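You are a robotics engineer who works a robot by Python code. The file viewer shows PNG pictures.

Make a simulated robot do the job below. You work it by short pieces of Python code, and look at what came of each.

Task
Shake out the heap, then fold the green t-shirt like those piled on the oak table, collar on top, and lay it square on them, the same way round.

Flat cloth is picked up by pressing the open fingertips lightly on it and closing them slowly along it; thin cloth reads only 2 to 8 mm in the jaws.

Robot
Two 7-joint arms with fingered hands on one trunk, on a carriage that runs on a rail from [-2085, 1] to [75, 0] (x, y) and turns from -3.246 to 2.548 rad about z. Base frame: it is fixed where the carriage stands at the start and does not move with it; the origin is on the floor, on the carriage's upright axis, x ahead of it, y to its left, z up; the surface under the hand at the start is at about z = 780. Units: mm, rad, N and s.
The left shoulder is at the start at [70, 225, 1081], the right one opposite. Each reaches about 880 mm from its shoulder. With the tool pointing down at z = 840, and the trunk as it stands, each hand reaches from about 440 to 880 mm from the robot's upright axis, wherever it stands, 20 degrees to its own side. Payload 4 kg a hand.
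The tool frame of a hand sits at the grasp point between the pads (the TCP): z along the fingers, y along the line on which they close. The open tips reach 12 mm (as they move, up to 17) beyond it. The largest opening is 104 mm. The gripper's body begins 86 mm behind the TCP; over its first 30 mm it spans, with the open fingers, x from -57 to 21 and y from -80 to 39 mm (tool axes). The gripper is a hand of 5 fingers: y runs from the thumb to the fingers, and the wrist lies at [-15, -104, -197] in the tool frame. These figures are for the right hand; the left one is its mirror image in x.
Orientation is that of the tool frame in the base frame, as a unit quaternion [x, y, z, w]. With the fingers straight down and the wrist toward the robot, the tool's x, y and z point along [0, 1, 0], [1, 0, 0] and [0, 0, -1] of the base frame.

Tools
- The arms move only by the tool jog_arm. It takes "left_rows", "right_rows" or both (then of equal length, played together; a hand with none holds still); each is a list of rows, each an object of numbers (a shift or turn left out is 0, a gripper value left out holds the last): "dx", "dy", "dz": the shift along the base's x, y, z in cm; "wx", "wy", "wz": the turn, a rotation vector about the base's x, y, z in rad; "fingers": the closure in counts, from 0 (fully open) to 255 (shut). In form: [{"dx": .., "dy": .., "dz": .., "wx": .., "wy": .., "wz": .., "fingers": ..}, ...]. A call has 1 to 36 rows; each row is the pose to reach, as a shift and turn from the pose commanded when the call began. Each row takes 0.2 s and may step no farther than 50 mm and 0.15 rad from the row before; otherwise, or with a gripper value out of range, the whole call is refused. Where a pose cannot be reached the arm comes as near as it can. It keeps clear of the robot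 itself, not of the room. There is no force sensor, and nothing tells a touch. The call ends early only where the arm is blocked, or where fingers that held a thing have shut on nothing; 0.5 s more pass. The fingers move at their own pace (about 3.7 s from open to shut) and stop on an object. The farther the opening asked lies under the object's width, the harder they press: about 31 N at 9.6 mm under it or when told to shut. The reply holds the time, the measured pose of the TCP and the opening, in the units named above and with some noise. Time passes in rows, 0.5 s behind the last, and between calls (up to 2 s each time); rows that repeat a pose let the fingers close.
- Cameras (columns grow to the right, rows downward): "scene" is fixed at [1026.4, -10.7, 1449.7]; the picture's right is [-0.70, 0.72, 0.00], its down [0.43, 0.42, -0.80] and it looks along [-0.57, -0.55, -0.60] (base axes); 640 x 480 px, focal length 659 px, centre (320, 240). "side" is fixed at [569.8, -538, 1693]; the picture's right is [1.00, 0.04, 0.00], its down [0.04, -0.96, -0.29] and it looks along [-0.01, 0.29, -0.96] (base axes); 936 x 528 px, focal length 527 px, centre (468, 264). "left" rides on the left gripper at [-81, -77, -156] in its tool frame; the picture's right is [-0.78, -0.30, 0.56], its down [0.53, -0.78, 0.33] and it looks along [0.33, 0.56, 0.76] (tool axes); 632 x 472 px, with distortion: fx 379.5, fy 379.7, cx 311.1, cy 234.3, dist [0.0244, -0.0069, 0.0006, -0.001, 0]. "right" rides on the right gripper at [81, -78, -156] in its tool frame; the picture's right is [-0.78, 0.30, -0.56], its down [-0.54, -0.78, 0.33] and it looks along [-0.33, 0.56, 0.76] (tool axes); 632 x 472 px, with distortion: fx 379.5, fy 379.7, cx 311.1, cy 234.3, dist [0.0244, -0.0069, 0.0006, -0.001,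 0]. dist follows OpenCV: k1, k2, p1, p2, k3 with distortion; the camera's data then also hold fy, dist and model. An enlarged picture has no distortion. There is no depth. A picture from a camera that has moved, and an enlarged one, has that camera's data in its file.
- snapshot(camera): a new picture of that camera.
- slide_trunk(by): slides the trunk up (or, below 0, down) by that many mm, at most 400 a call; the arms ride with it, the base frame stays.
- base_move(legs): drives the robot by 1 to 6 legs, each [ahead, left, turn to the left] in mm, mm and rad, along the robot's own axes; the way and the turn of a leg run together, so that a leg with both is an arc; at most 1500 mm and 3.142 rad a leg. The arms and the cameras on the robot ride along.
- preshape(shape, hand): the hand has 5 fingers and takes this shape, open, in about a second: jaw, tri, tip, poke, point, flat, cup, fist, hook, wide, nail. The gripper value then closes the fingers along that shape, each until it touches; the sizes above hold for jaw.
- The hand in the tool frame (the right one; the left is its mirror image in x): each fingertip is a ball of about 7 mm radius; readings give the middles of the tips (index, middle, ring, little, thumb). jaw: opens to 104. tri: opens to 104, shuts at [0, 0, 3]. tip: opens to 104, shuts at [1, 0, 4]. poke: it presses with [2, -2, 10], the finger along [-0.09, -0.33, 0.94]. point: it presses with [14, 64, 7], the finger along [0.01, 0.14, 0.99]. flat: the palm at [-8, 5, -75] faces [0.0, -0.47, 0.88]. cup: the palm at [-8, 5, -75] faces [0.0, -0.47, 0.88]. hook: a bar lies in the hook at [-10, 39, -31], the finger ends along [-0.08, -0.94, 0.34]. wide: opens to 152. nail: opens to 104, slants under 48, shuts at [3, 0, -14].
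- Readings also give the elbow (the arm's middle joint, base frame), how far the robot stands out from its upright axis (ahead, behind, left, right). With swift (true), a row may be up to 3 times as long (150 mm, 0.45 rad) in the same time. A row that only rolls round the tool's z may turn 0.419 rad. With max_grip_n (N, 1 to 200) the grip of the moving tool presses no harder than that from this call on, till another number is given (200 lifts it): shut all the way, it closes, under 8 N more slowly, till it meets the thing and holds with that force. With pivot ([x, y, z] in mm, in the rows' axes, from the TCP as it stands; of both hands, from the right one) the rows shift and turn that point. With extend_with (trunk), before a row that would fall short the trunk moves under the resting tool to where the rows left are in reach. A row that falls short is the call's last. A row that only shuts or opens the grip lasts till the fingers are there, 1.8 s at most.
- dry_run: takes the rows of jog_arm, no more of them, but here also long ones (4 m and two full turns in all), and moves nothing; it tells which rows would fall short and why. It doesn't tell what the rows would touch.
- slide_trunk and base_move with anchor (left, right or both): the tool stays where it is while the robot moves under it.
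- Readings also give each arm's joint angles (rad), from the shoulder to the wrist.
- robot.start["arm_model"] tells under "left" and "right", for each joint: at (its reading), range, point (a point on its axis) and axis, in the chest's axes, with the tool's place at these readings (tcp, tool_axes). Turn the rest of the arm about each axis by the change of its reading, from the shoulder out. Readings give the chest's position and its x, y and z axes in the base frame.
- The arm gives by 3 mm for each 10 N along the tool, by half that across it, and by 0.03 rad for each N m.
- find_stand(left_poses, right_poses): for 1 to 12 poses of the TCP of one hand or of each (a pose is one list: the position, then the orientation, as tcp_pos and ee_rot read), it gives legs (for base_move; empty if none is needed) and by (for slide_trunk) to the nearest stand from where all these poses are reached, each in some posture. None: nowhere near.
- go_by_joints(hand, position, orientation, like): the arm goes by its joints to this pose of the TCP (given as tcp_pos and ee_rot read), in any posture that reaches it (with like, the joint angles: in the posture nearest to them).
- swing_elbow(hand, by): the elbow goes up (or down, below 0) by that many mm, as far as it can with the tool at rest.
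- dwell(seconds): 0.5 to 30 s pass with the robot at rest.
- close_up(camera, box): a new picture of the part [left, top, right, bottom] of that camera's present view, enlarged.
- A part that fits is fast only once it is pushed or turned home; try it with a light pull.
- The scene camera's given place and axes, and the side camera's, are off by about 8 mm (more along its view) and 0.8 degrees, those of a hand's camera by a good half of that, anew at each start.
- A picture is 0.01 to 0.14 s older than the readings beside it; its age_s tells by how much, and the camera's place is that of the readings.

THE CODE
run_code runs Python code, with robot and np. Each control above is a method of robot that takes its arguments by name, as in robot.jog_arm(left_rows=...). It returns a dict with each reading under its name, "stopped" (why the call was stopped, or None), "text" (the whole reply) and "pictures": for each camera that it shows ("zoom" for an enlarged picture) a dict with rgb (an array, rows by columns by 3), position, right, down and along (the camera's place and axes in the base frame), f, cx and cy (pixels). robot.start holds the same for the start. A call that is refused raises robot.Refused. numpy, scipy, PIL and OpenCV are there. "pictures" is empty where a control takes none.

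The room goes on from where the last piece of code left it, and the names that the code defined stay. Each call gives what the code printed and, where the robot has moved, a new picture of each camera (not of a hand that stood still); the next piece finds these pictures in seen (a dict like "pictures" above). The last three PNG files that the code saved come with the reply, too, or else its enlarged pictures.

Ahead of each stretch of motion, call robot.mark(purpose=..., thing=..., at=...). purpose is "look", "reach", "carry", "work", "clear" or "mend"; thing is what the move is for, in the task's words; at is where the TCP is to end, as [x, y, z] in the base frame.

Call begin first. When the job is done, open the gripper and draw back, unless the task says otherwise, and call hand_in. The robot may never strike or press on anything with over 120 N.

Request:
begin()

```text
The code runs in /workdir/runs/start0.
t: 0.0
left_tcp_pos: [620.7, -70.5, 1102.7]
left_ee_rot: [0.707, 0.707, -0.001, -0.001]
left_finger_gap: 103.8
left_shape: jaw
left_fingertips: [[-5.3, 58.0, 3.0], [10.9, 59.0, 3.0], [28.0, 59.7, 0.7], [42.7, 57.0, -19.5], [-0.2, -58.4, 2.0]]
left_joint angles: [1.806, 0.016, -1.21, 1.178, 1.054, -1.714, 1.049]
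left_elbow: [399.0, 212.0, 1167.0]
right_tcp_pos: [360.0, -509.9, 1007.0]
right_ee_rot: [0.708, 0.706, -0.001, -0.002]
right_finger_gap: 103.8
right_shape: jaw
right_fingertips: [[5.9, 58.4, 2.9], [-10.9, 59.4, 4.1], [-27.6, 58.9, -0.5], [-43.3, 56.9, -19.0], [-0.2, -58.9, 1.8]]
right_joint angles: [0.485, 2.457, -0.777, 2.061, -0.674, 0.564, 2.794]
right_elbow: [-36.0, -451.0, 1313.0]
trunk travel left (down, up): [-576.0, 364.0]
robot x, y, heading: [-0.5, -0.3, -0.001]
stands out: [700.0, 2300.0, 290.0, 570.0]
chest position: [0.1, -0.0, 1081.2]
chest axes: [[1.0, 0.0001, 0.0], [-0.0001, 1.0, 0.0], [0.0, 0.0, 1.0]]
at 0 s; pictures: scene, right, left, side
```

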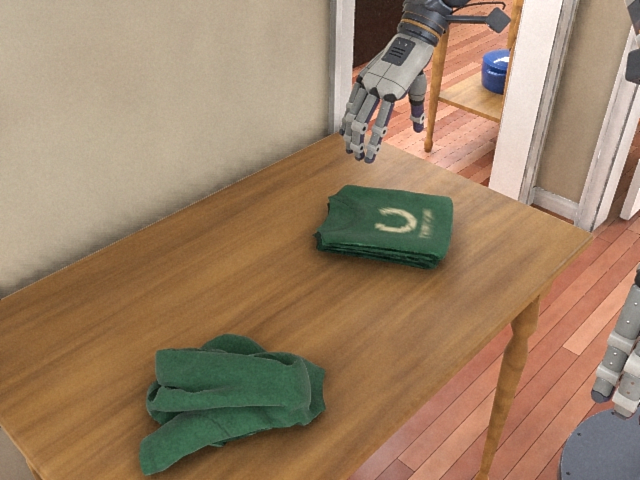

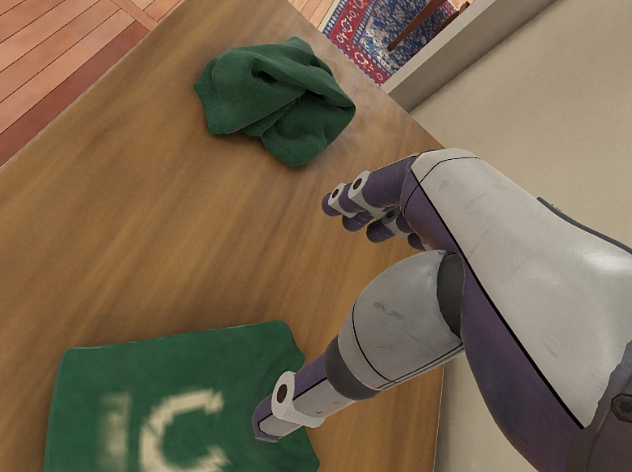

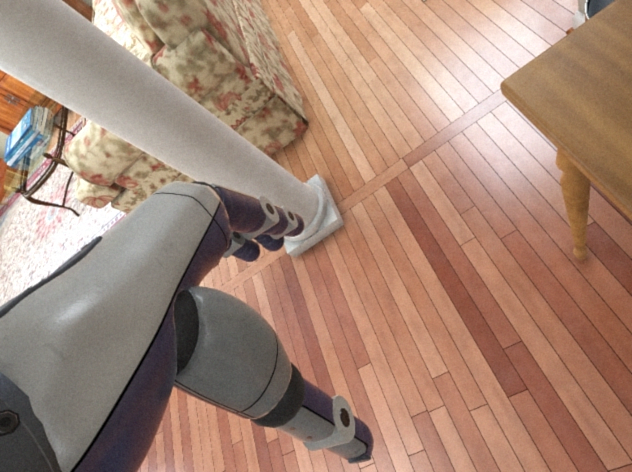

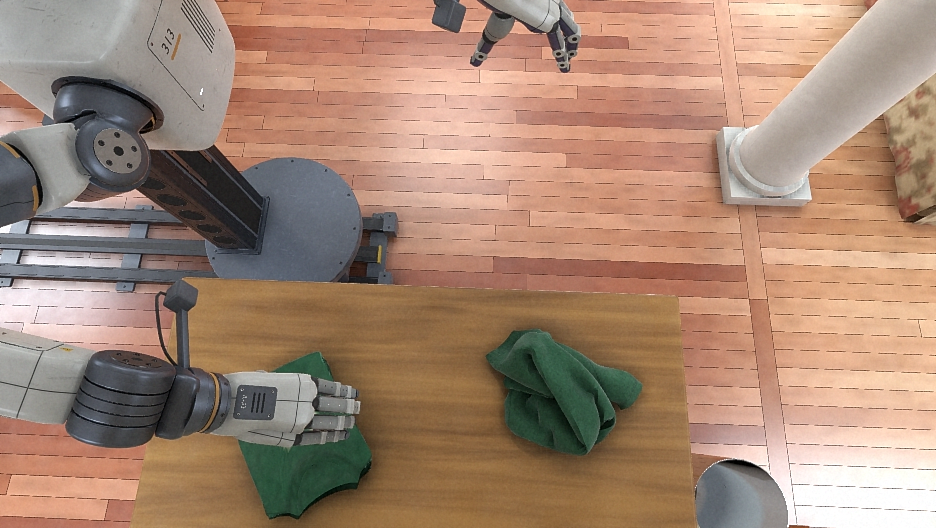

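```python
import json
print(robot.start.keys())
print(robot.start['arm_model'])
for k,v in robot.start['pictures'].items():
    print(k,{a:b for a,b in v.items() if a!='rgb'})
from PIL import Image
def save(p,name,scale=1):
    im=Image.fromarray(p['rgb'].astype(np.uint8))
    if scale!=1: im=im.resize((int(im.width*scale),int(im.height*scale)),Image.LANCZOS)
    im.save(name)
def ray(p,u,v):
    d=np.array(p['right'])*(u-p['cx'])/p['f']+np.array(p['down'])*(v-p['cy'])/p.get('fy',p['f'])+np.array(p['along'])
    return np.array(p['position'],float),d
def hit(p,u,v,z=780):
    o,d=ray(p,u,v); return o+d*(z-o[2])/d[2]
def proj(p,X):
    d=np.array(X,float)-np.array(p['position'])
    z=d@np.array(p['along']); return np.array([p['cx']+p['f']*(d@np.array(p['right']))/z,p['cy']+p['f']*(d@np.array(p['down']))/z])
S=robot.start['pictures']
for uv in [(185,278),(678,296),(694,527),(131,527)]: print(hit(S['side'],*uv))
for uv in [(594,235),(337,133),(0,298),(45,479),(345,479),(0,422)]: print(hit(S['scene'],*uv))
z1=robot.close_up(camera='scene',box=[290,160,480,300])
z2=robot.close_up(camera='scene',box=[120,310,350,480])
z3=robot.close_up(camera='side',box=[460,310,660,470])
```

```text
dict_keys(['stopped', 'text', 't', 'left_tcp_pos', 'left_ee_rot', 'left_finger_gap', 'left_shape', 'left_fingertips', 'left_joint angles', 'left_elbow', 'right_tcp_pos', 'right_ee_rot', 'right_finger_gap', 'right_shape', 'right_fingertips', 'right_joint angles', 'right_elbow', 'trunk travel left (down, up)', 'robot x, y, heading', 'stands out', 'chest position', 'chest axes', 'pictures', 'arm_model'])
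{'left': {'at': [1.80607, 0.01571, -1.20986, 1.1788, 1.054, -1.71339, 1.04947], 'range': [[-1.15192, 2.96706], [-0.40143, 2.56563], [-2.56563, 2.56563], [0.03491, 2.51327], [-2.86234, 2.86234], [-2.00713, 2.00713], [-3.00197, 3.00197]], 'point': [[70.0, 155.0, 0.0], [70.0, 225.0, 0.0], [169.2, 226.6, 23.8], [399.2, 211.6, 86.2], [449.3, 131.2, 129.8], [516.5, -55.6, 218.9], [549.5, -55.6, 174.9]], 'axis': [[0.0, -1.0, 0.0], [-0.2331, 0.0, 0.9725], [-0.9723, -0.0158, -0.2331], [0.2235, -0.3531, -0.9085], [-0.3087, 0.8585, -0.4096], [-0.6933, -0.4979, -0.521], [-0.6007, -0.0001, 0.7995]], 'slides': [False, False, False, False, False, False, False], 'tcp': [620.6, -70.6, 21.5], 'tool_axes': [[0.0001, 1.0, 0.0002], [1.0, -0.0001, -0.0014], [-0.0014, 0.0002, -1.0]]}, 'right': {'at': [0.48485, 2.45812, -0.77737, 2.06088, -0.67405, 0.56444, 2.79357], 'range': [[-1.15192, 2.96706], [-0.40143, 2.56563], [-2.56563, 2.56563], [0.03491, 2.51327], [-2.86234, 2.86234], [-2.00713, 2.00713], [-3.00197, 3.00197]], 'point': [[70.0, -155.0, 0.0], [70.0, -225.0, 0.0], [33.1, -289.4, 70.0], [-36.2, -450.6, 232.1], [58.4, -485.6, 205.1], [256.1, -525.3, 123.4], [289.0, -525.2, 79.4]], 'axis': [[0.0, -1.0, 0.0], [-0.8848, 0.0, -0.4661], [-0.3614, -0.6315, 0.686], [0.4109, 0.5526, 0.7251], [0.9086, -0.1826, -0.3756], [0.2741, 0.9393, 0.2064], [0.599, 0.0011, -0.8007]], 'slides': [False, False, False, False, False, False, False], 'tcp': [359.9, -510.0, -74.2], 'tool_axes': [[0.0011, 1.0, 0.0022], [1.0, -0.0011, -0.0035], [-0.0035, 0.0022, -1.0]]}}
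scene {'position': array([1026.4,  -10.7, 1449.7]), 'right': array([-0.6954,  0.7187,  0.    ]), 'down': array([ 0.4342,  0.4201, -0.7969]), 'along': array([-0.5727, -0.5541, -0.6041]), 'f': 659.4, 'cx': 320.0, 'cy': 240.0, 'age_s': 0.082}
right {'position': array([ 282.4, -428.9, 1162.7]), 'right': array([ 0.2979, -0.7774,  0.5541]), 'down': array([-0.7784, -0.5337, -0.3305]), 'along': array([ 0.5526, -0.3328, -0.764 ]), 'f': 379.5, 'cx': 311.1, 'cy': 234.3, 'fy': 379.7, 'dist': array([ 0.0244, -0.0069,  0.0006, -0.001 ,  0.    ]), 'model': 'radial', 'age_s': 0.081}
left {'position': array([ 544.1, -151.3, 1258.5]), 'right': array([-0.2967, -0.7763, -0.5562]), 'down': array([-0.7777,  0.5344, -0.331 ]), 'along': array([ 0.5543,  0.3343, -0.7623]), 'f': 379.5, 'cx': 311.1, 'cy': 234.3, 'fy': 379.7, 'dist': array([ 0.0244, -0.0069,  0.0006, -0.001 ,  0.    ]), 'model': 'radial', 'age_s': 0.086}
side {'position': array([ 569.8, -538. , 1693. ]), 'right': array([0.9992, 0.0392, 0.    ]), 'down': array([ 0.0375, -0.9555, -0.2926]), 'along': array([-0.0115,  0.2924, -0.9562]), 'f': 526.6, 'cx': 468.0, 'cy': 264.0, 'age_s': 0.1}
[  51.27011792 -305.07483273  780.        ]
[ 934.6739818  -303.68115336  780.        ]
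[ 930.95836222 -677.1301574   780.        ]
[  46.17323702 -711.84150338  780.        ]
[  57.83411672 -300.32819193  780.        ]
[  93.92337641 -862.29023083  780.        ]
[ 830.67561509 -870.85375046  780.        ]
[ 932.41769427 -536.87180887  780.        ]
[ 695.13476701 -291.63850455  780.        ]
[ 932.62613512 -650.22907742  780.        ]
at 0 s; pictures: 002_zoom.png, 003_zoom.png, 004_zoom.png
```

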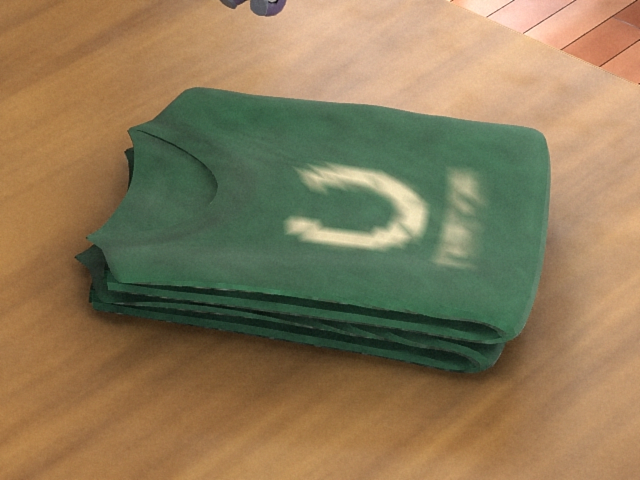

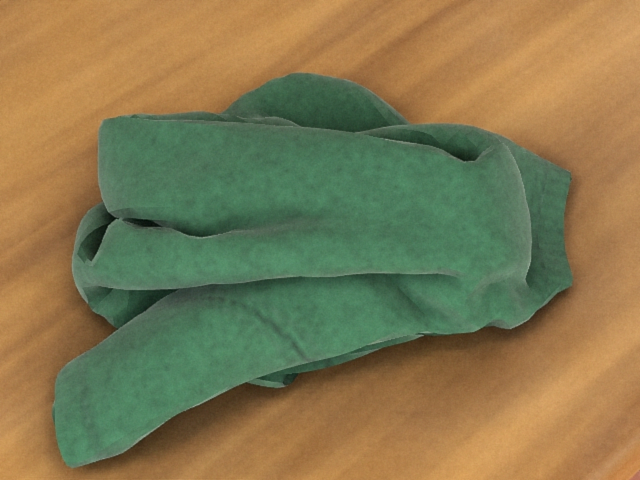

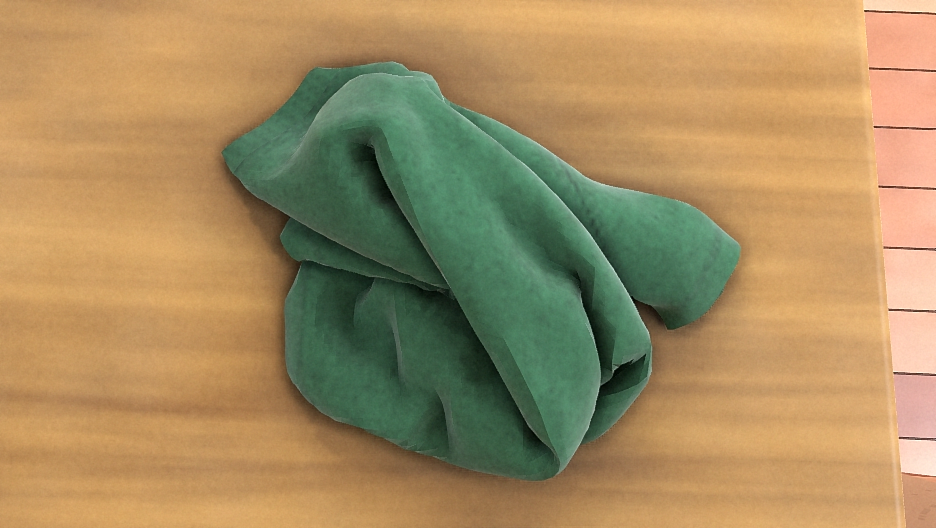

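```python
z1=robot.close_up(camera='scene',box=[305,205,385,265])
z2=robot.close_up(camera='scene',box=[380,215,460,275])
z3=robot.close_up(camera='side',box=[220,340,400,528])
```

```text
at 0 s; pictures: 005_zoom.png, 006_zoom.png, 007_zoom.png
```

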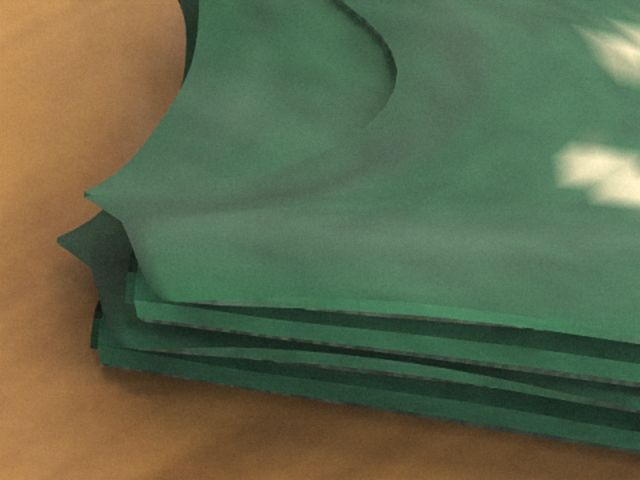

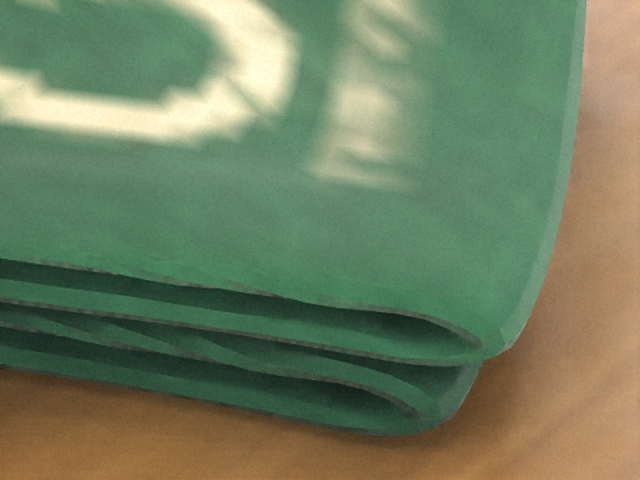

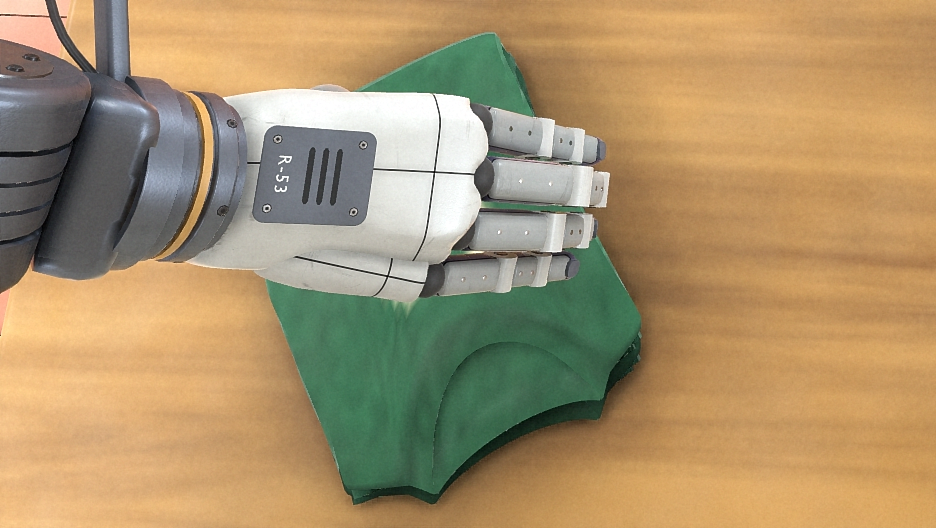

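```python
z4=robot.close_up(camera='right',box=[180,20,380,180])
z5=robot.close_up(camera='right',box=[20,270,330,472])
```

```text
at 0 s; pictures: 008_zoom.png, 009_zoom.png
```

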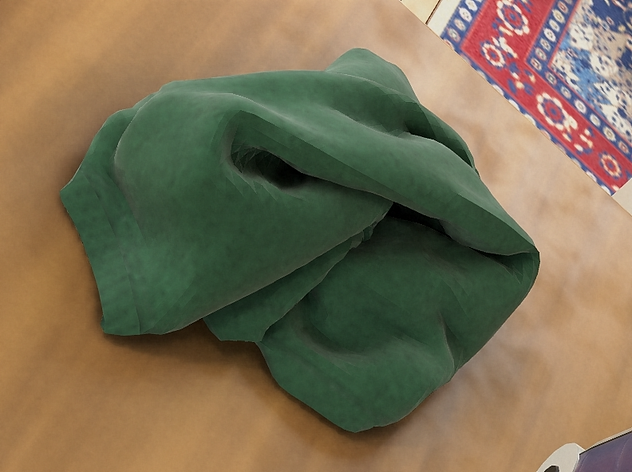

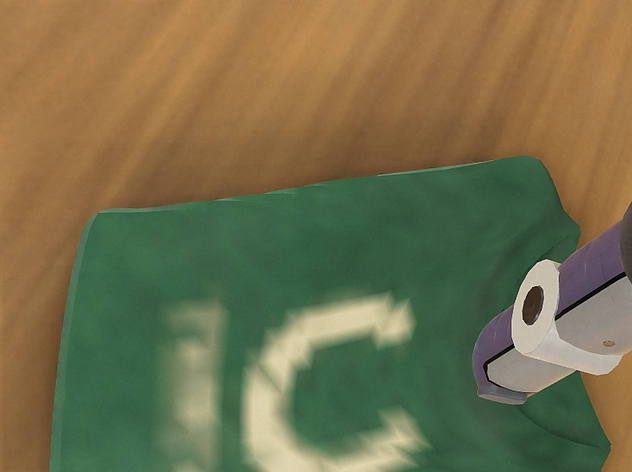

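```python
import cv2
from PIL import ImageDraw
def projN(p,X):
    d=X-np.array(p['position'])
    z=d@np.array(p['along']); x=(d@np.array(p['right']))/z; y=(d@np.array(p['down']))/z
    if 'dist' in p and p['dist'] is not None:
        k1,k2,p1,p2,k3=p['dist']; r2=x*x+y*y; f=1+k1*r2+k2*r2*r2+k3*r2**3
        x,y=x*f+2*p1*x*y+p2*(r2+2*x*x), y*f+p1*(r2+2*y*y)+2*p2*x*y
    return p['cx']+p['f']*x, p['cy']+p.get('fy',p['f'])*y
def ortho(p,name,z=780,xr=(30,960),yr=(-890,-270),s=1.2,grid=50,marks=[]):
    W=int((xr[1]-xr[0])*s);H=int((yr[1]-yr[0])*s)
    xs=xr[0]+(np.arange(W)+.5)/s; ys=yr[1]-(np.arange(H)+.5)/s
    X,Y=np.meshgrid(xs,ys); P=np.stack([X,Y,np.full_like(X,z)],-1)
    u,v=projN(p,P)
    im=cv2.remap(p['rgb'].astype(np.uint8),(u-.5).astype(np.float32),(v-.5).astype(np.float32),cv2.INTER_CUBIC)
    im=Image.fromarray(im); d=ImageDraw.Draw(im,'RGBA')
    if grid:
        for x in range(int(np.ceil(xr[0]/grid)*grid),int(xr[1]),grid):
            d.line([((x-xr[0])*s,0),((x-xr[0])*s,H)],fill=(255,255,255,60 if x%100 else 110)); d.text(((x-xr[0])*s+2,2),str(x),fill=(255,255,0,255))
        for y in range(int(np.ceil(yr[0]/grid)*grid),int(yr[1]),grid):
            d.line([(0,(yr[1]-y)*s),(W,(yr[1]-y)*s)],fill=(255,255,255,60 if y%100 else 110)); d.text((2,(yr[1]-y)*s+2),str(y),fill=(255,255,0,255))
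    for m in marks:
        a=((m[0]-xr[0])*s,(yr[1]-m[1])*s); d.ellipse([a[0]-3,a[1]-3,a[0]+3,a[1]+3],fill=(255,0,0,255))
    if name: im.save(name)
    return im
def tri(obs):
    A=np.zeros((3,3));b=np.zeros(3);rs=[]
    for p,u,v in obs:
        o,d=ray(p,u,v); d=d/np.linalg.norm(d); M=np.eye(3)-np.outer(d,d); A+=M;b+=M@o; rs.append((o,d))
    X=np.linalg.solve(A,b)
    return X.round(1),[round(float(np.linalg.norm(np.cross(X-o,d))),1) for o,d in rs]
def Z(cam,box): return robot.close_up(camera=cam,box=box)['pictures']['zoom']
a=Z('scene',[290,160,480,300]); b=Z('side',[220,340,400,528]); c=Z('right',[20,270,330,472])
print(tri([(a,87,237),(b,603,397)]), tri([(a,130,131),(b,434,494)]))
print(tri([(a,520,335),(b,493,34),(c,97,212)]))
print(tri([(a,193,88),(b,346,490)]))
print(tri([(a,115,281),(b,640,320),(c,535,157)]))
ortho(a,'o1.png',z=815,xr=(130,470),yr=(-730,-380),s=2.2)
ortho(b,'o2.png',z=815,xr=(130,470),yr=(-730,-380),s=2.2)
ortho(S['side'],'o3.png')
```

```text
(array([ 400.3, -627.9,  805.7]), [1.3, 1.3]) (array([ 311.9, -681.8,  801.2]), [0.7, 0.7])
(array([ 318.5, -429.2,  809.2]), [1.9, 2.8, 2.5])
(array([ 264.9, -680.4,  807. ]), [1.2, 1.2])
(array([ 421.3, -586.6,  813.2]), [0.9, 2.0, 1.4])
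at 0 s; pictures: o1.png, o2.png, o3.png
```

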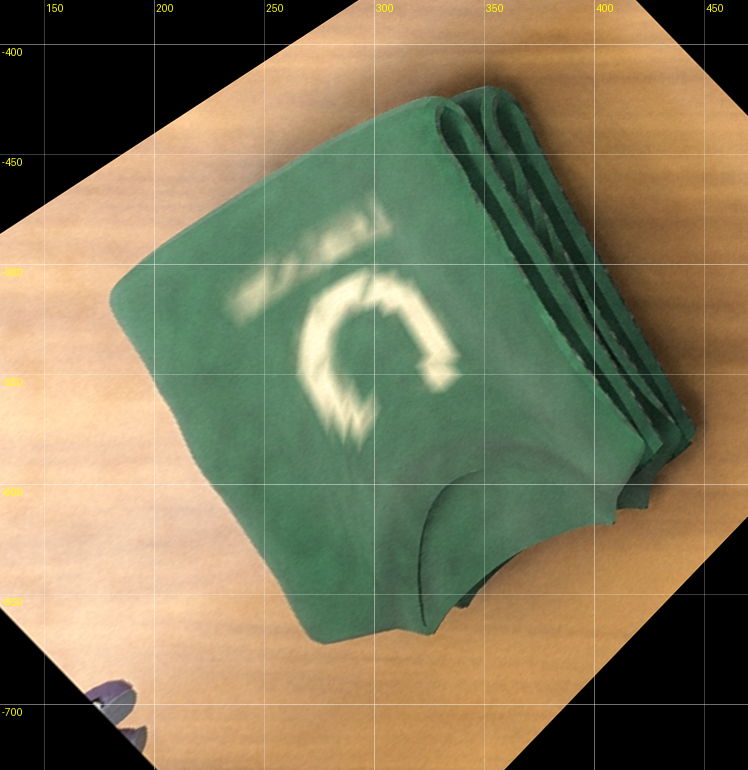

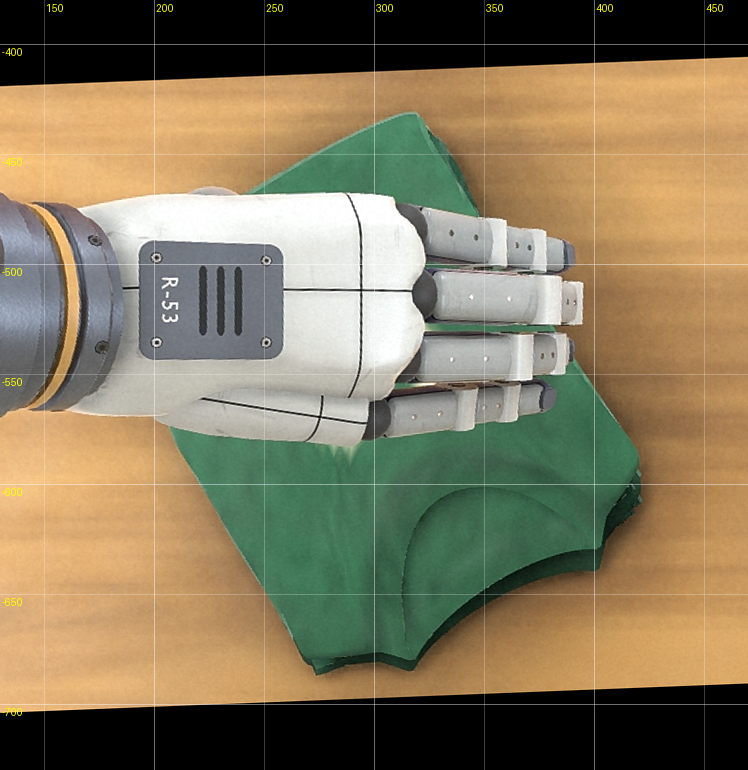

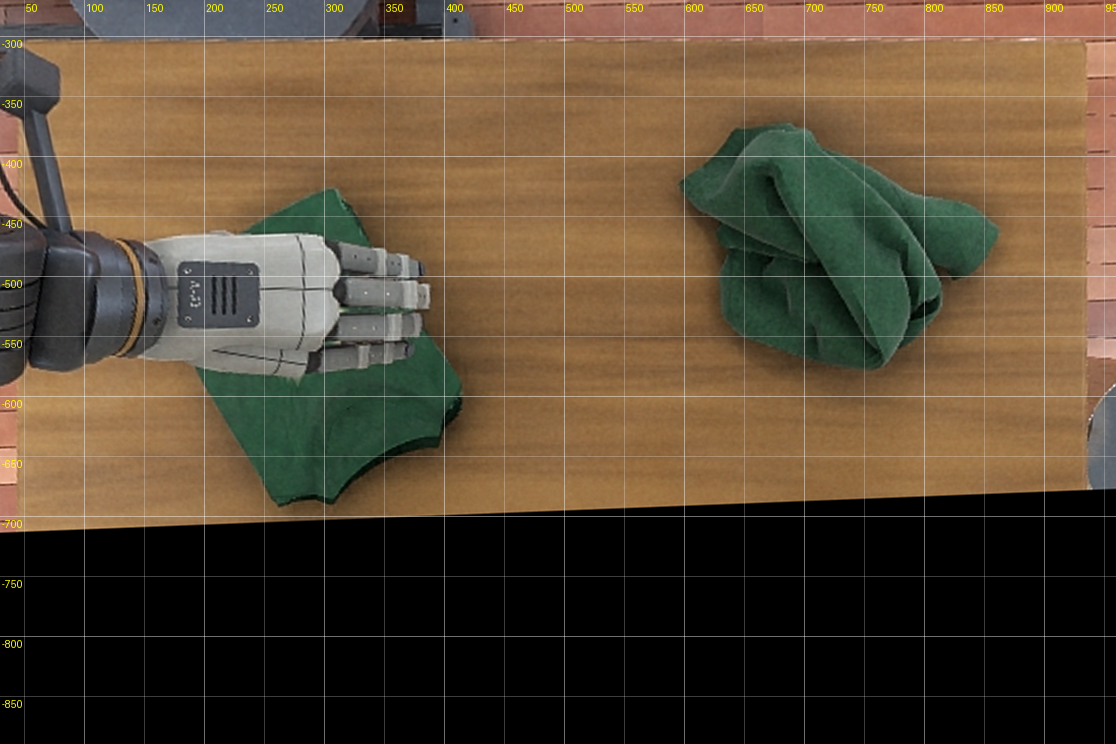

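```python
def enh(p,name,lo=None,hi=None):
    im=p['rgb'].astype(np.float32)
    g=im[...,1]; m=(im[...,1]>im[...,0]+5)
    lab=cv2.cvtColor(p['rgb'].astype(np.uint8),cv2.COLOR_RGB2LAB)
    lab[...,0]=cv2.createCLAHE(3.0,(4,4)).apply(cv2.GaussianBlur(lab[...,0],(0,0),0.9))
    Image.fromarray(cv2.cvtColor(lab,cv2.COLOR_LAB2RGB)).save(name)
h1=Z('side',[475,320,575,400]); h2=Z('side',[555,350,655,420]); h3=Z('side',[495,380,630,465])
enh(h1,'h1.png');enh(h2,'h2.png');enh(h3,'h3.png')
```

```text
at 0 s; pictures: h1.png, h2.png, h3.png
```

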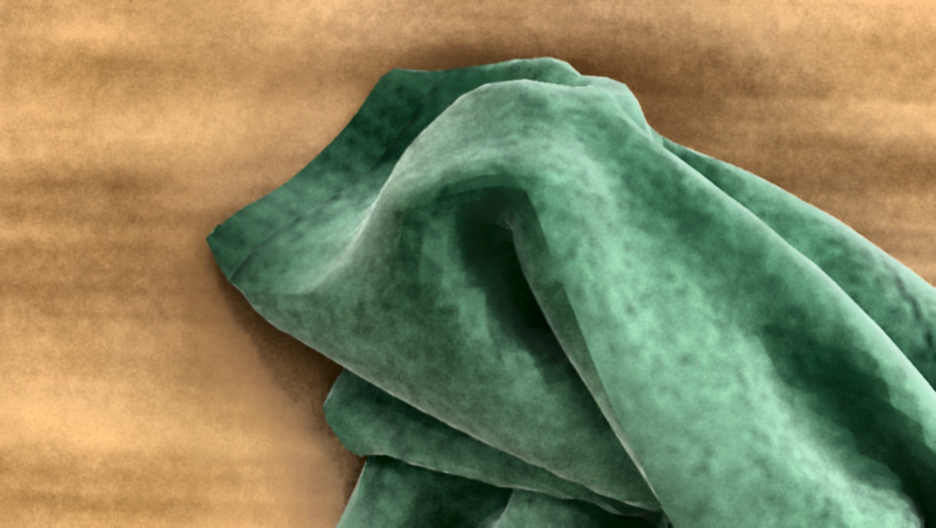

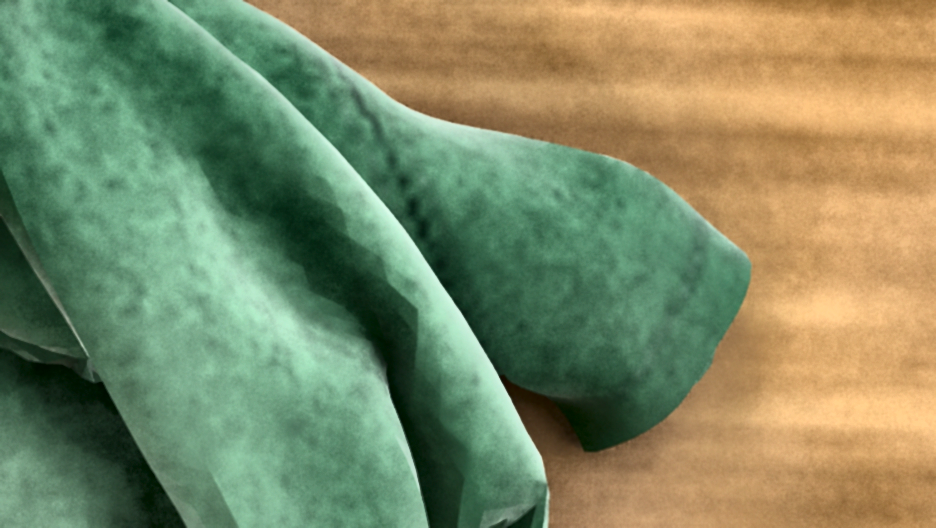

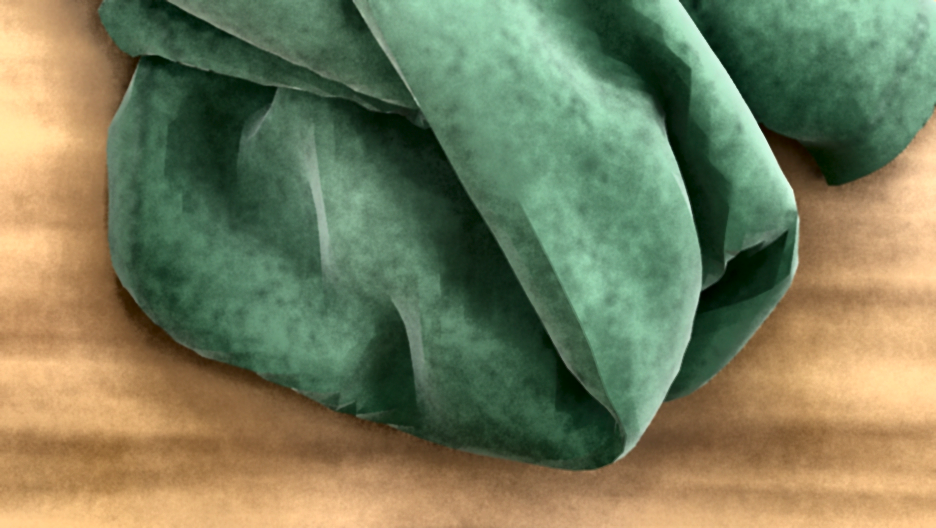

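```python
h4=Z('scene',[240,335,345,440]); h5=Z('scene',[125,375,255,480]); h6=Z('right',[185,45,315,170])
enh(h4,'h4.png');enh(h5,'h5.png');enh(h6,'h6.png')
```

```text
at 0 s; pictures: h4.png, h5.png, h6.png
```

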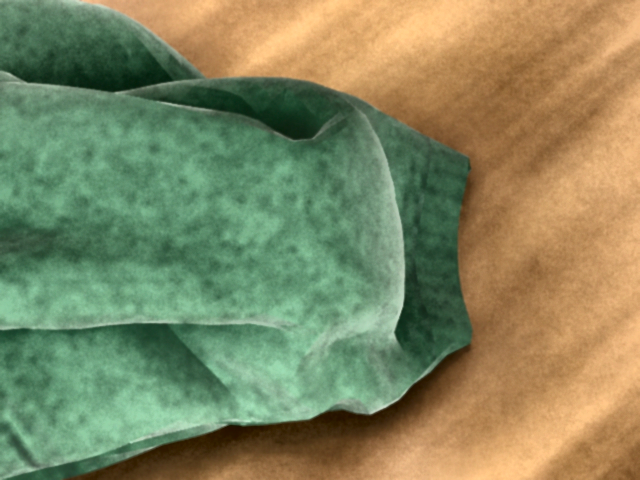

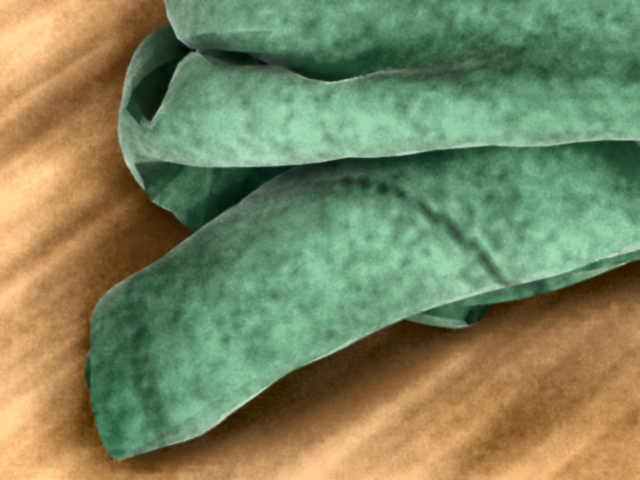

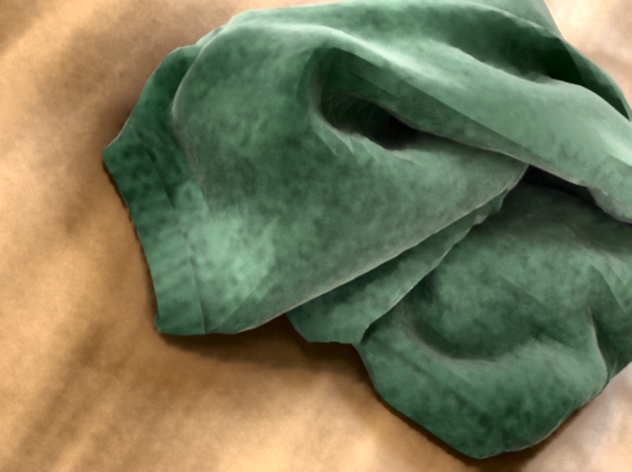

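```python
print('neck1',tri([(h1,207,240),(h4,469,160),(h6,158,330)]))
print('neck2',tri([(h1,392,70),(h4,471,343),(h6,104,152)]))
print('bump',tri([(h1,556,58),(h4,372,413),(h6,178,48)]))
print('cuff top',tri([(h2,750,265),(h5,118,459)]))
print('seam top',tri([(h2,340,68),(h5,507,284)]))
print('under corner',tri([(h1,326,408),(h6,303,338)]),tri([(h1,355,455),(h6,358,343)]))
print('shoulder under fold',tri([(h1,660,508),(h6,527,168)]))
print('cuff low',tri([(h2,587,451),(h5,87,372)]))
# table height check by table corner
s0=S['scene'];s1=S['side']
c1=Z('scene',[570,215,610,250]); c2=Z('side',[165,262,215,297])
hs=Z('side',[470,315,660,465]); hc=Z('scene',[125,320,340,480])
ortho(hs,'o1.png',z=800,xr=(570,890),yr=(-600,-350),s=3)
save(c1,'c1.png');save(c2,'c2.png')
```

```text
neck1 (array([ 595.1, -421.1,  781.9]), [2.9, 1.9, 1.6])
neck2 (array([ 642.5, -375.3,  782.3]), [2.3, 2.1, 1.2])
bump (array([ 684.9, -372.8,  796.8]), [2.6, 4.2, 3.1])
cuff top (array([ 855.7, -458.8,  785.8]), [5.8, 5.8])
seam top (array([ 762.1, -420. ,  800.8]), [6.3, 6.3])
under corner (array([ 627.5, -462.4,  784.7]), [3.4, 3.4]) (array([ 634.3, -476.2,  792.4]), [1.5, 1.5])
shoulder under fold (array([ 703.6, -489.4,  840. ]), [1.0, 1.0])
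cuff low (array([ 832.7, -503.3,  753.2]), [1.5, 1.5])
at 0 s; pictures: o1.png, c1.png, c2.png
```

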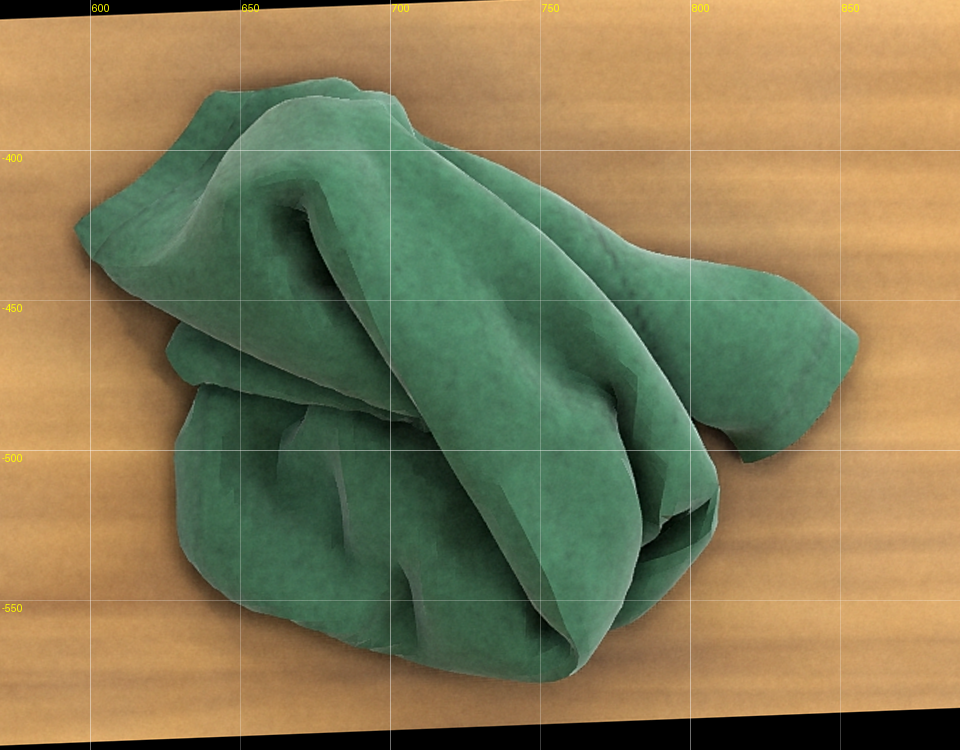

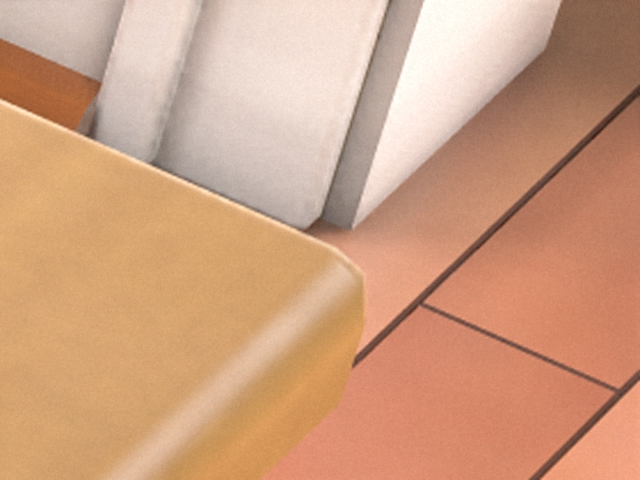

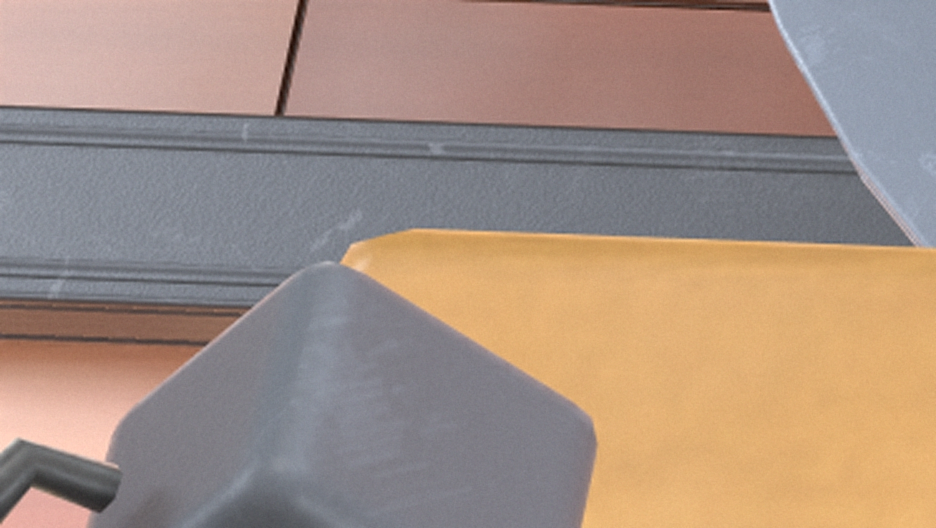

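```python
def ZA(cam,box,n=6):
    ps=[Z(cam,box) for i in range(n)]
    p=dict(ps[0]); p['rgb']=np.mean([q['rgb'].astype(np.float32) for q in ps],0); return p
def enh2(p,name,sig=25,gain=3.0):
    g=p['rgb'].astype(np.float32); l=np.log(g[...,1]+5)
    d=cv2.GaussianBlur(l,(0,0),1.0)-cv2.GaussianBlur(l,(0,0),sig)
    out=np.clip(128+d*128*gain,0,255).astype(np.uint8); Image.fromarray(out).save(name)
a1=ZA('right',[190,40,320,140]); a2=ZA('scene',[130,390,250,480]); a3=ZA('side',[480,325,640,420])
enh2(a1,'h1.png');enh2(a2,'h2.png');enh2(a3,'h3.png')
```

```text
at 0 s; pictures: h1.png, h2.png, h3.png
```

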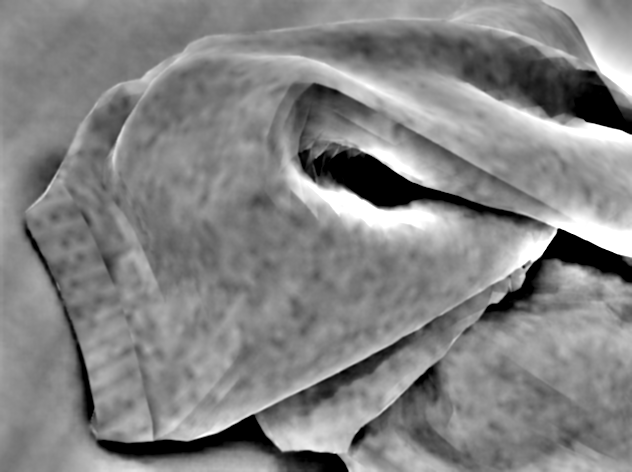

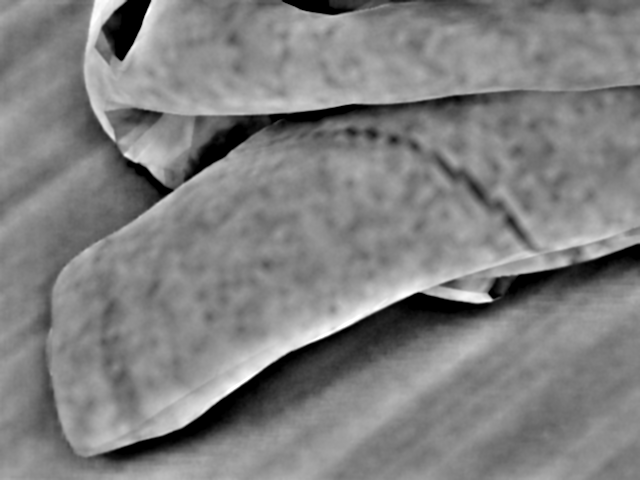

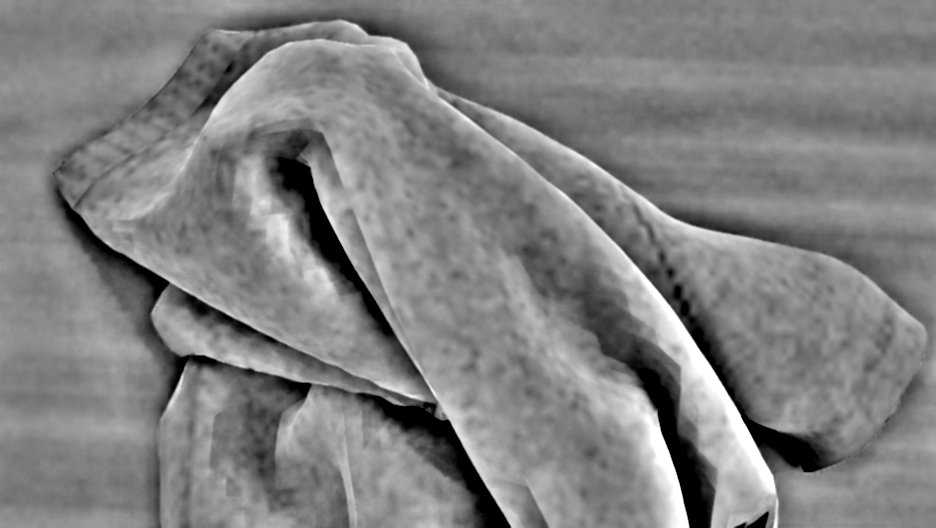

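```python
a1=ZA('side',[260,430,390,528]); a2=ZA('scene',[305,175,385,255]); a3=ZA('side',[575,350,655,420])
enh2(a1,'h1.png',gain=5);enh2(a2,'h2.png',gain=5);enh2(a3,'h3.png',gain=5)
```

```text
at 0 s; pictures: h1.png, h2.png, h3.png
```

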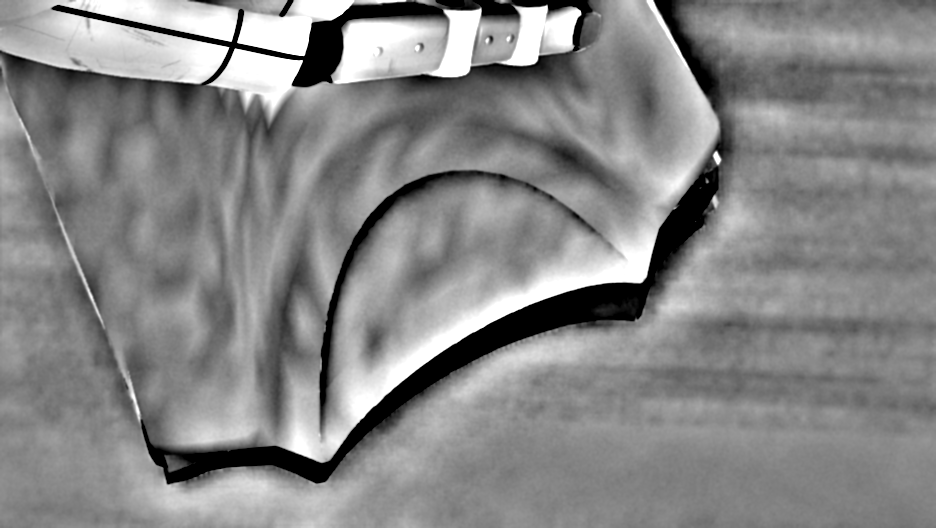

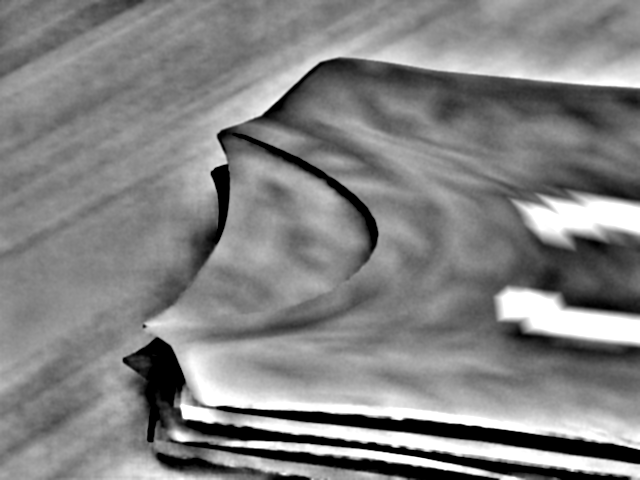

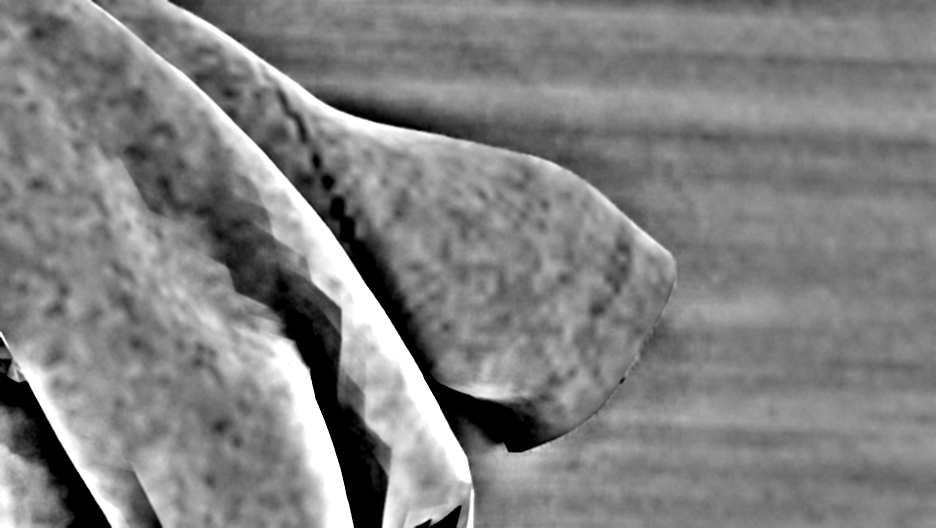

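```python
from scipy.spatial.transform import Rotation as Rot, Slerp
from scipy.optimize import least_squares
AM=robot.start['arm_model']
def fk(side,q):
    m=AM[side]; R=np.eye(3); t=np.zeros(3); pts=[]
    for i in range(7):
        p=np.array(m['point'][i]); a=np.array(m['axis'][i]); a=a/np.linalg.norm(a)
        pts.append(R@p+t)
        Ri=Rot.from_rotvec(a*(q[i]-m['at'][i])).as_matrix()
        t=t+R@(p-Ri@p); R=R@Ri
    return R@np.array(m['tcp'])+t, R@np.array(m['tool_axes']).T, pts
def Rz(a): return Rot.from_rotvec([0,0,a]).as_matrix()
def ori(yaw,pitch=0,lean=0):
    # yaw (deg): heading of tool y; pitch: fingers swing toward tool y; lean: about tool y
    R0=np.array([[0,1,0],[1,0,0],[0,0,-1]],float).T
    return Rz(np.radians(yaw))@R0@Rot.from_rotvec([-np.radians(pitch),0,0]).as_matrix()@Rot.from_rotvec([0,np.radians(lean),0]).as_matrix()
def ik(side,P,Rm,stand,q0=None,w=0.3):
    bx,th,cz=stand; Rb=Rz(np.radians(th)); o=np.array([bx,0,cz])
    Pl=Rb.T@(np.array(P,float)-o); Rl=Rb.T@Rm
    m=AM[side]; lo,hi=np.array(m['range']).T; lo=lo+0.03; hi=hi-0.03
    q0=np.clip(np.array(m['at'] if q0 is None else q0),lo+1e-3,hi-1e-3)
    def f(q):
        p,R,_=fk(side,q); return np.r_[p-Pl,200*Rot.from_matrix(R@Rl.T).as_rotvec(),w*(q-q0)]
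    s=least_squares(f,q0,bounds=(lo,hi),max_nfev=80)
    p,R,pts=fk(side,s.x)
    return s.x.round(2),round(float(np.linalg.norm(s.fun[:6])),1),(Rb@pts[3]+o).round(0)
print(ori(0,30).round(2))
print(ori(0,0,20).round(2))
st=robot.start
def upd(r):
    global st; st=r
    if r.get('stopped'): print('STOPPED',r['stopped'])
def pose(s): return np.array(st[s+'_tcp_pos'],float),Rot.from_quat(st[s+'_ee_rot']).as_matrix()
def show():
    for k in ['t','left_tcp_pos','left_ee_rot','left_finger_gap','left_joint angles','left_elbow','right_tcp_pos','right_ee_rot','right_finger_gap','right_joint angles','right_elbow','robot x, y, heading','chest position']: print(k,st.get(k))
for th in [-45,-55,-65,-75]:
  for cz in [1081]:
    S_=(75,th,cz)
    print(th,cz,'L',ik('left',[825,-450,792],ori(-105),S_),ik('left',[825,-450,792],ori(-90),S_))
    print('   R',ik('right',[360,-510,1007],ori(0),S_),ik('right',[500,-450,792],ori(-60),S_))
print(robot.find_stand(left_poses=[[825,-450,792]+list(Rot.from_matrix(ori(-105)).as_quat())],right_poses=[[500,-450,792]+list(Rot.from_matrix(ori(-60)).as_quat())]))
for uv in [(490,192),(525,203),(580,226),(430,152),(640,225)]: print(hit(S['scene'],*uv,z=0))
print(hit(S['side'],722,205,z=0),hit(S['side'],765,165,z=0))
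```

```text
[[ 0.    0.87  0.5 ]
 [ 1.    0.    0.  ]
 [ 0.    0.5  -0.87]]
[[ 0.    1.    0.  ]
 [ 0.94  0.    0.34]
 [ 0.34  0.   -0.94]]
-45 1081 L (array([ 1.38,  0.14, -0.77,  0.12,  1.39, -1.  , -1.28]), 61.3, array([ 545., -103., 1032.])) (array([ 1.38,  0.12, -0.63,  0.12,  1.18, -0.92, -1.02]), 44.9, array([ 542., -106., 1031.]))
   R (array([-0.6 ,  2.54,  0.56,  1.78, -0.67,  0.57,  2.87]), 0.0, array([ -42., -463., 1307.])) (array([-1.12,  2.54,  0.84,  1.95,  0.93, -0.73,  1.92]), 128.0, array([  25., -524., 1194.]))
-55 1081 L (array([ 1.38,  0.35, -0.84,  0.12,  1.51, -1.1 , -1.29]), 36.4, array([ 568., -132., 1034.])) (array([ 1.38,  0.34, -0.83,  0.12,  1.43, -1.01, -1.03]), 19.4, array([ 566., -135., 1033.]))
   R (array([-1.02,  2.54,  1.13,  1.61, -1.  ,  0.8 ,  2.97]), 12.8, array([ -72., -494., 1226.])) (array([-1.12,  2.54,  0.9 ,  2.01,  0.86, -0.6 ,  1.88]), 191.2, array([ -65., -507., 1195.]))
-65 1081 L (array([ 1.36,  0.56, -0.7 ,  0.12,  1.42, -1.21, -1.32]), 15.5, array([ 586., -160., 1034.])) (array([ 1.29,  0.62, -0.8 ,  0.31,  1.45, -1.11, -0.96]), 0.0, array([ 595., -141., 1016.]))
   R (array([-1.12,  2.54,  1.27,  1.72, -1.1 ,  0.64,  2.97]), 65.1, array([-149., -473., 1202.])) (array([-1.12,  2.54,  0.95,  2.07,  0.79, -0.51,  1.86]), 255.7, array([-151., -475., 1196.]))
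-75 1081 L (array([ 1.26,  0.82, -0.72,  0.23,  1.54, -1.29, -1.3 ]), 0.0, array([ 603., -173., 1023.])) (array([ 1.04,  1.  , -0.75,  0.7 ,  1.56, -1.09, -0.79]), 0.0, array([ 625., -108.,  995.]))
   R (array([-1.12,  2.54,  1.27,  1.86, -1.14,  0.44,  2.97]), 132.1, array([-228., -427., 1202.])) (array([-1.12,  2.54,  1.  ,  2.15,  0.72, -0.45,  1.84]), 319.4, array([-229., -429., 1197.]))
{'stopped': None, 'text': 'legs: None\nby: None', 'legs': None, 'by': None, 'pictures': {}}
[-1053.78049372 -1070.96147404     0.        ]
[-1081.23151927  -928.73926592     0.        ]
[-1087.27241531  -701.10150248     0.        ]
[-1148.22716331 -1438.62024735     0.        ]
[-1249.80540422  -542.3117897      0.        ]
[1424.63020104  229.02697707    0.        ] [1593.63922524  390.30532275    0.        ]
at 0 s; pictures: scene, side
```

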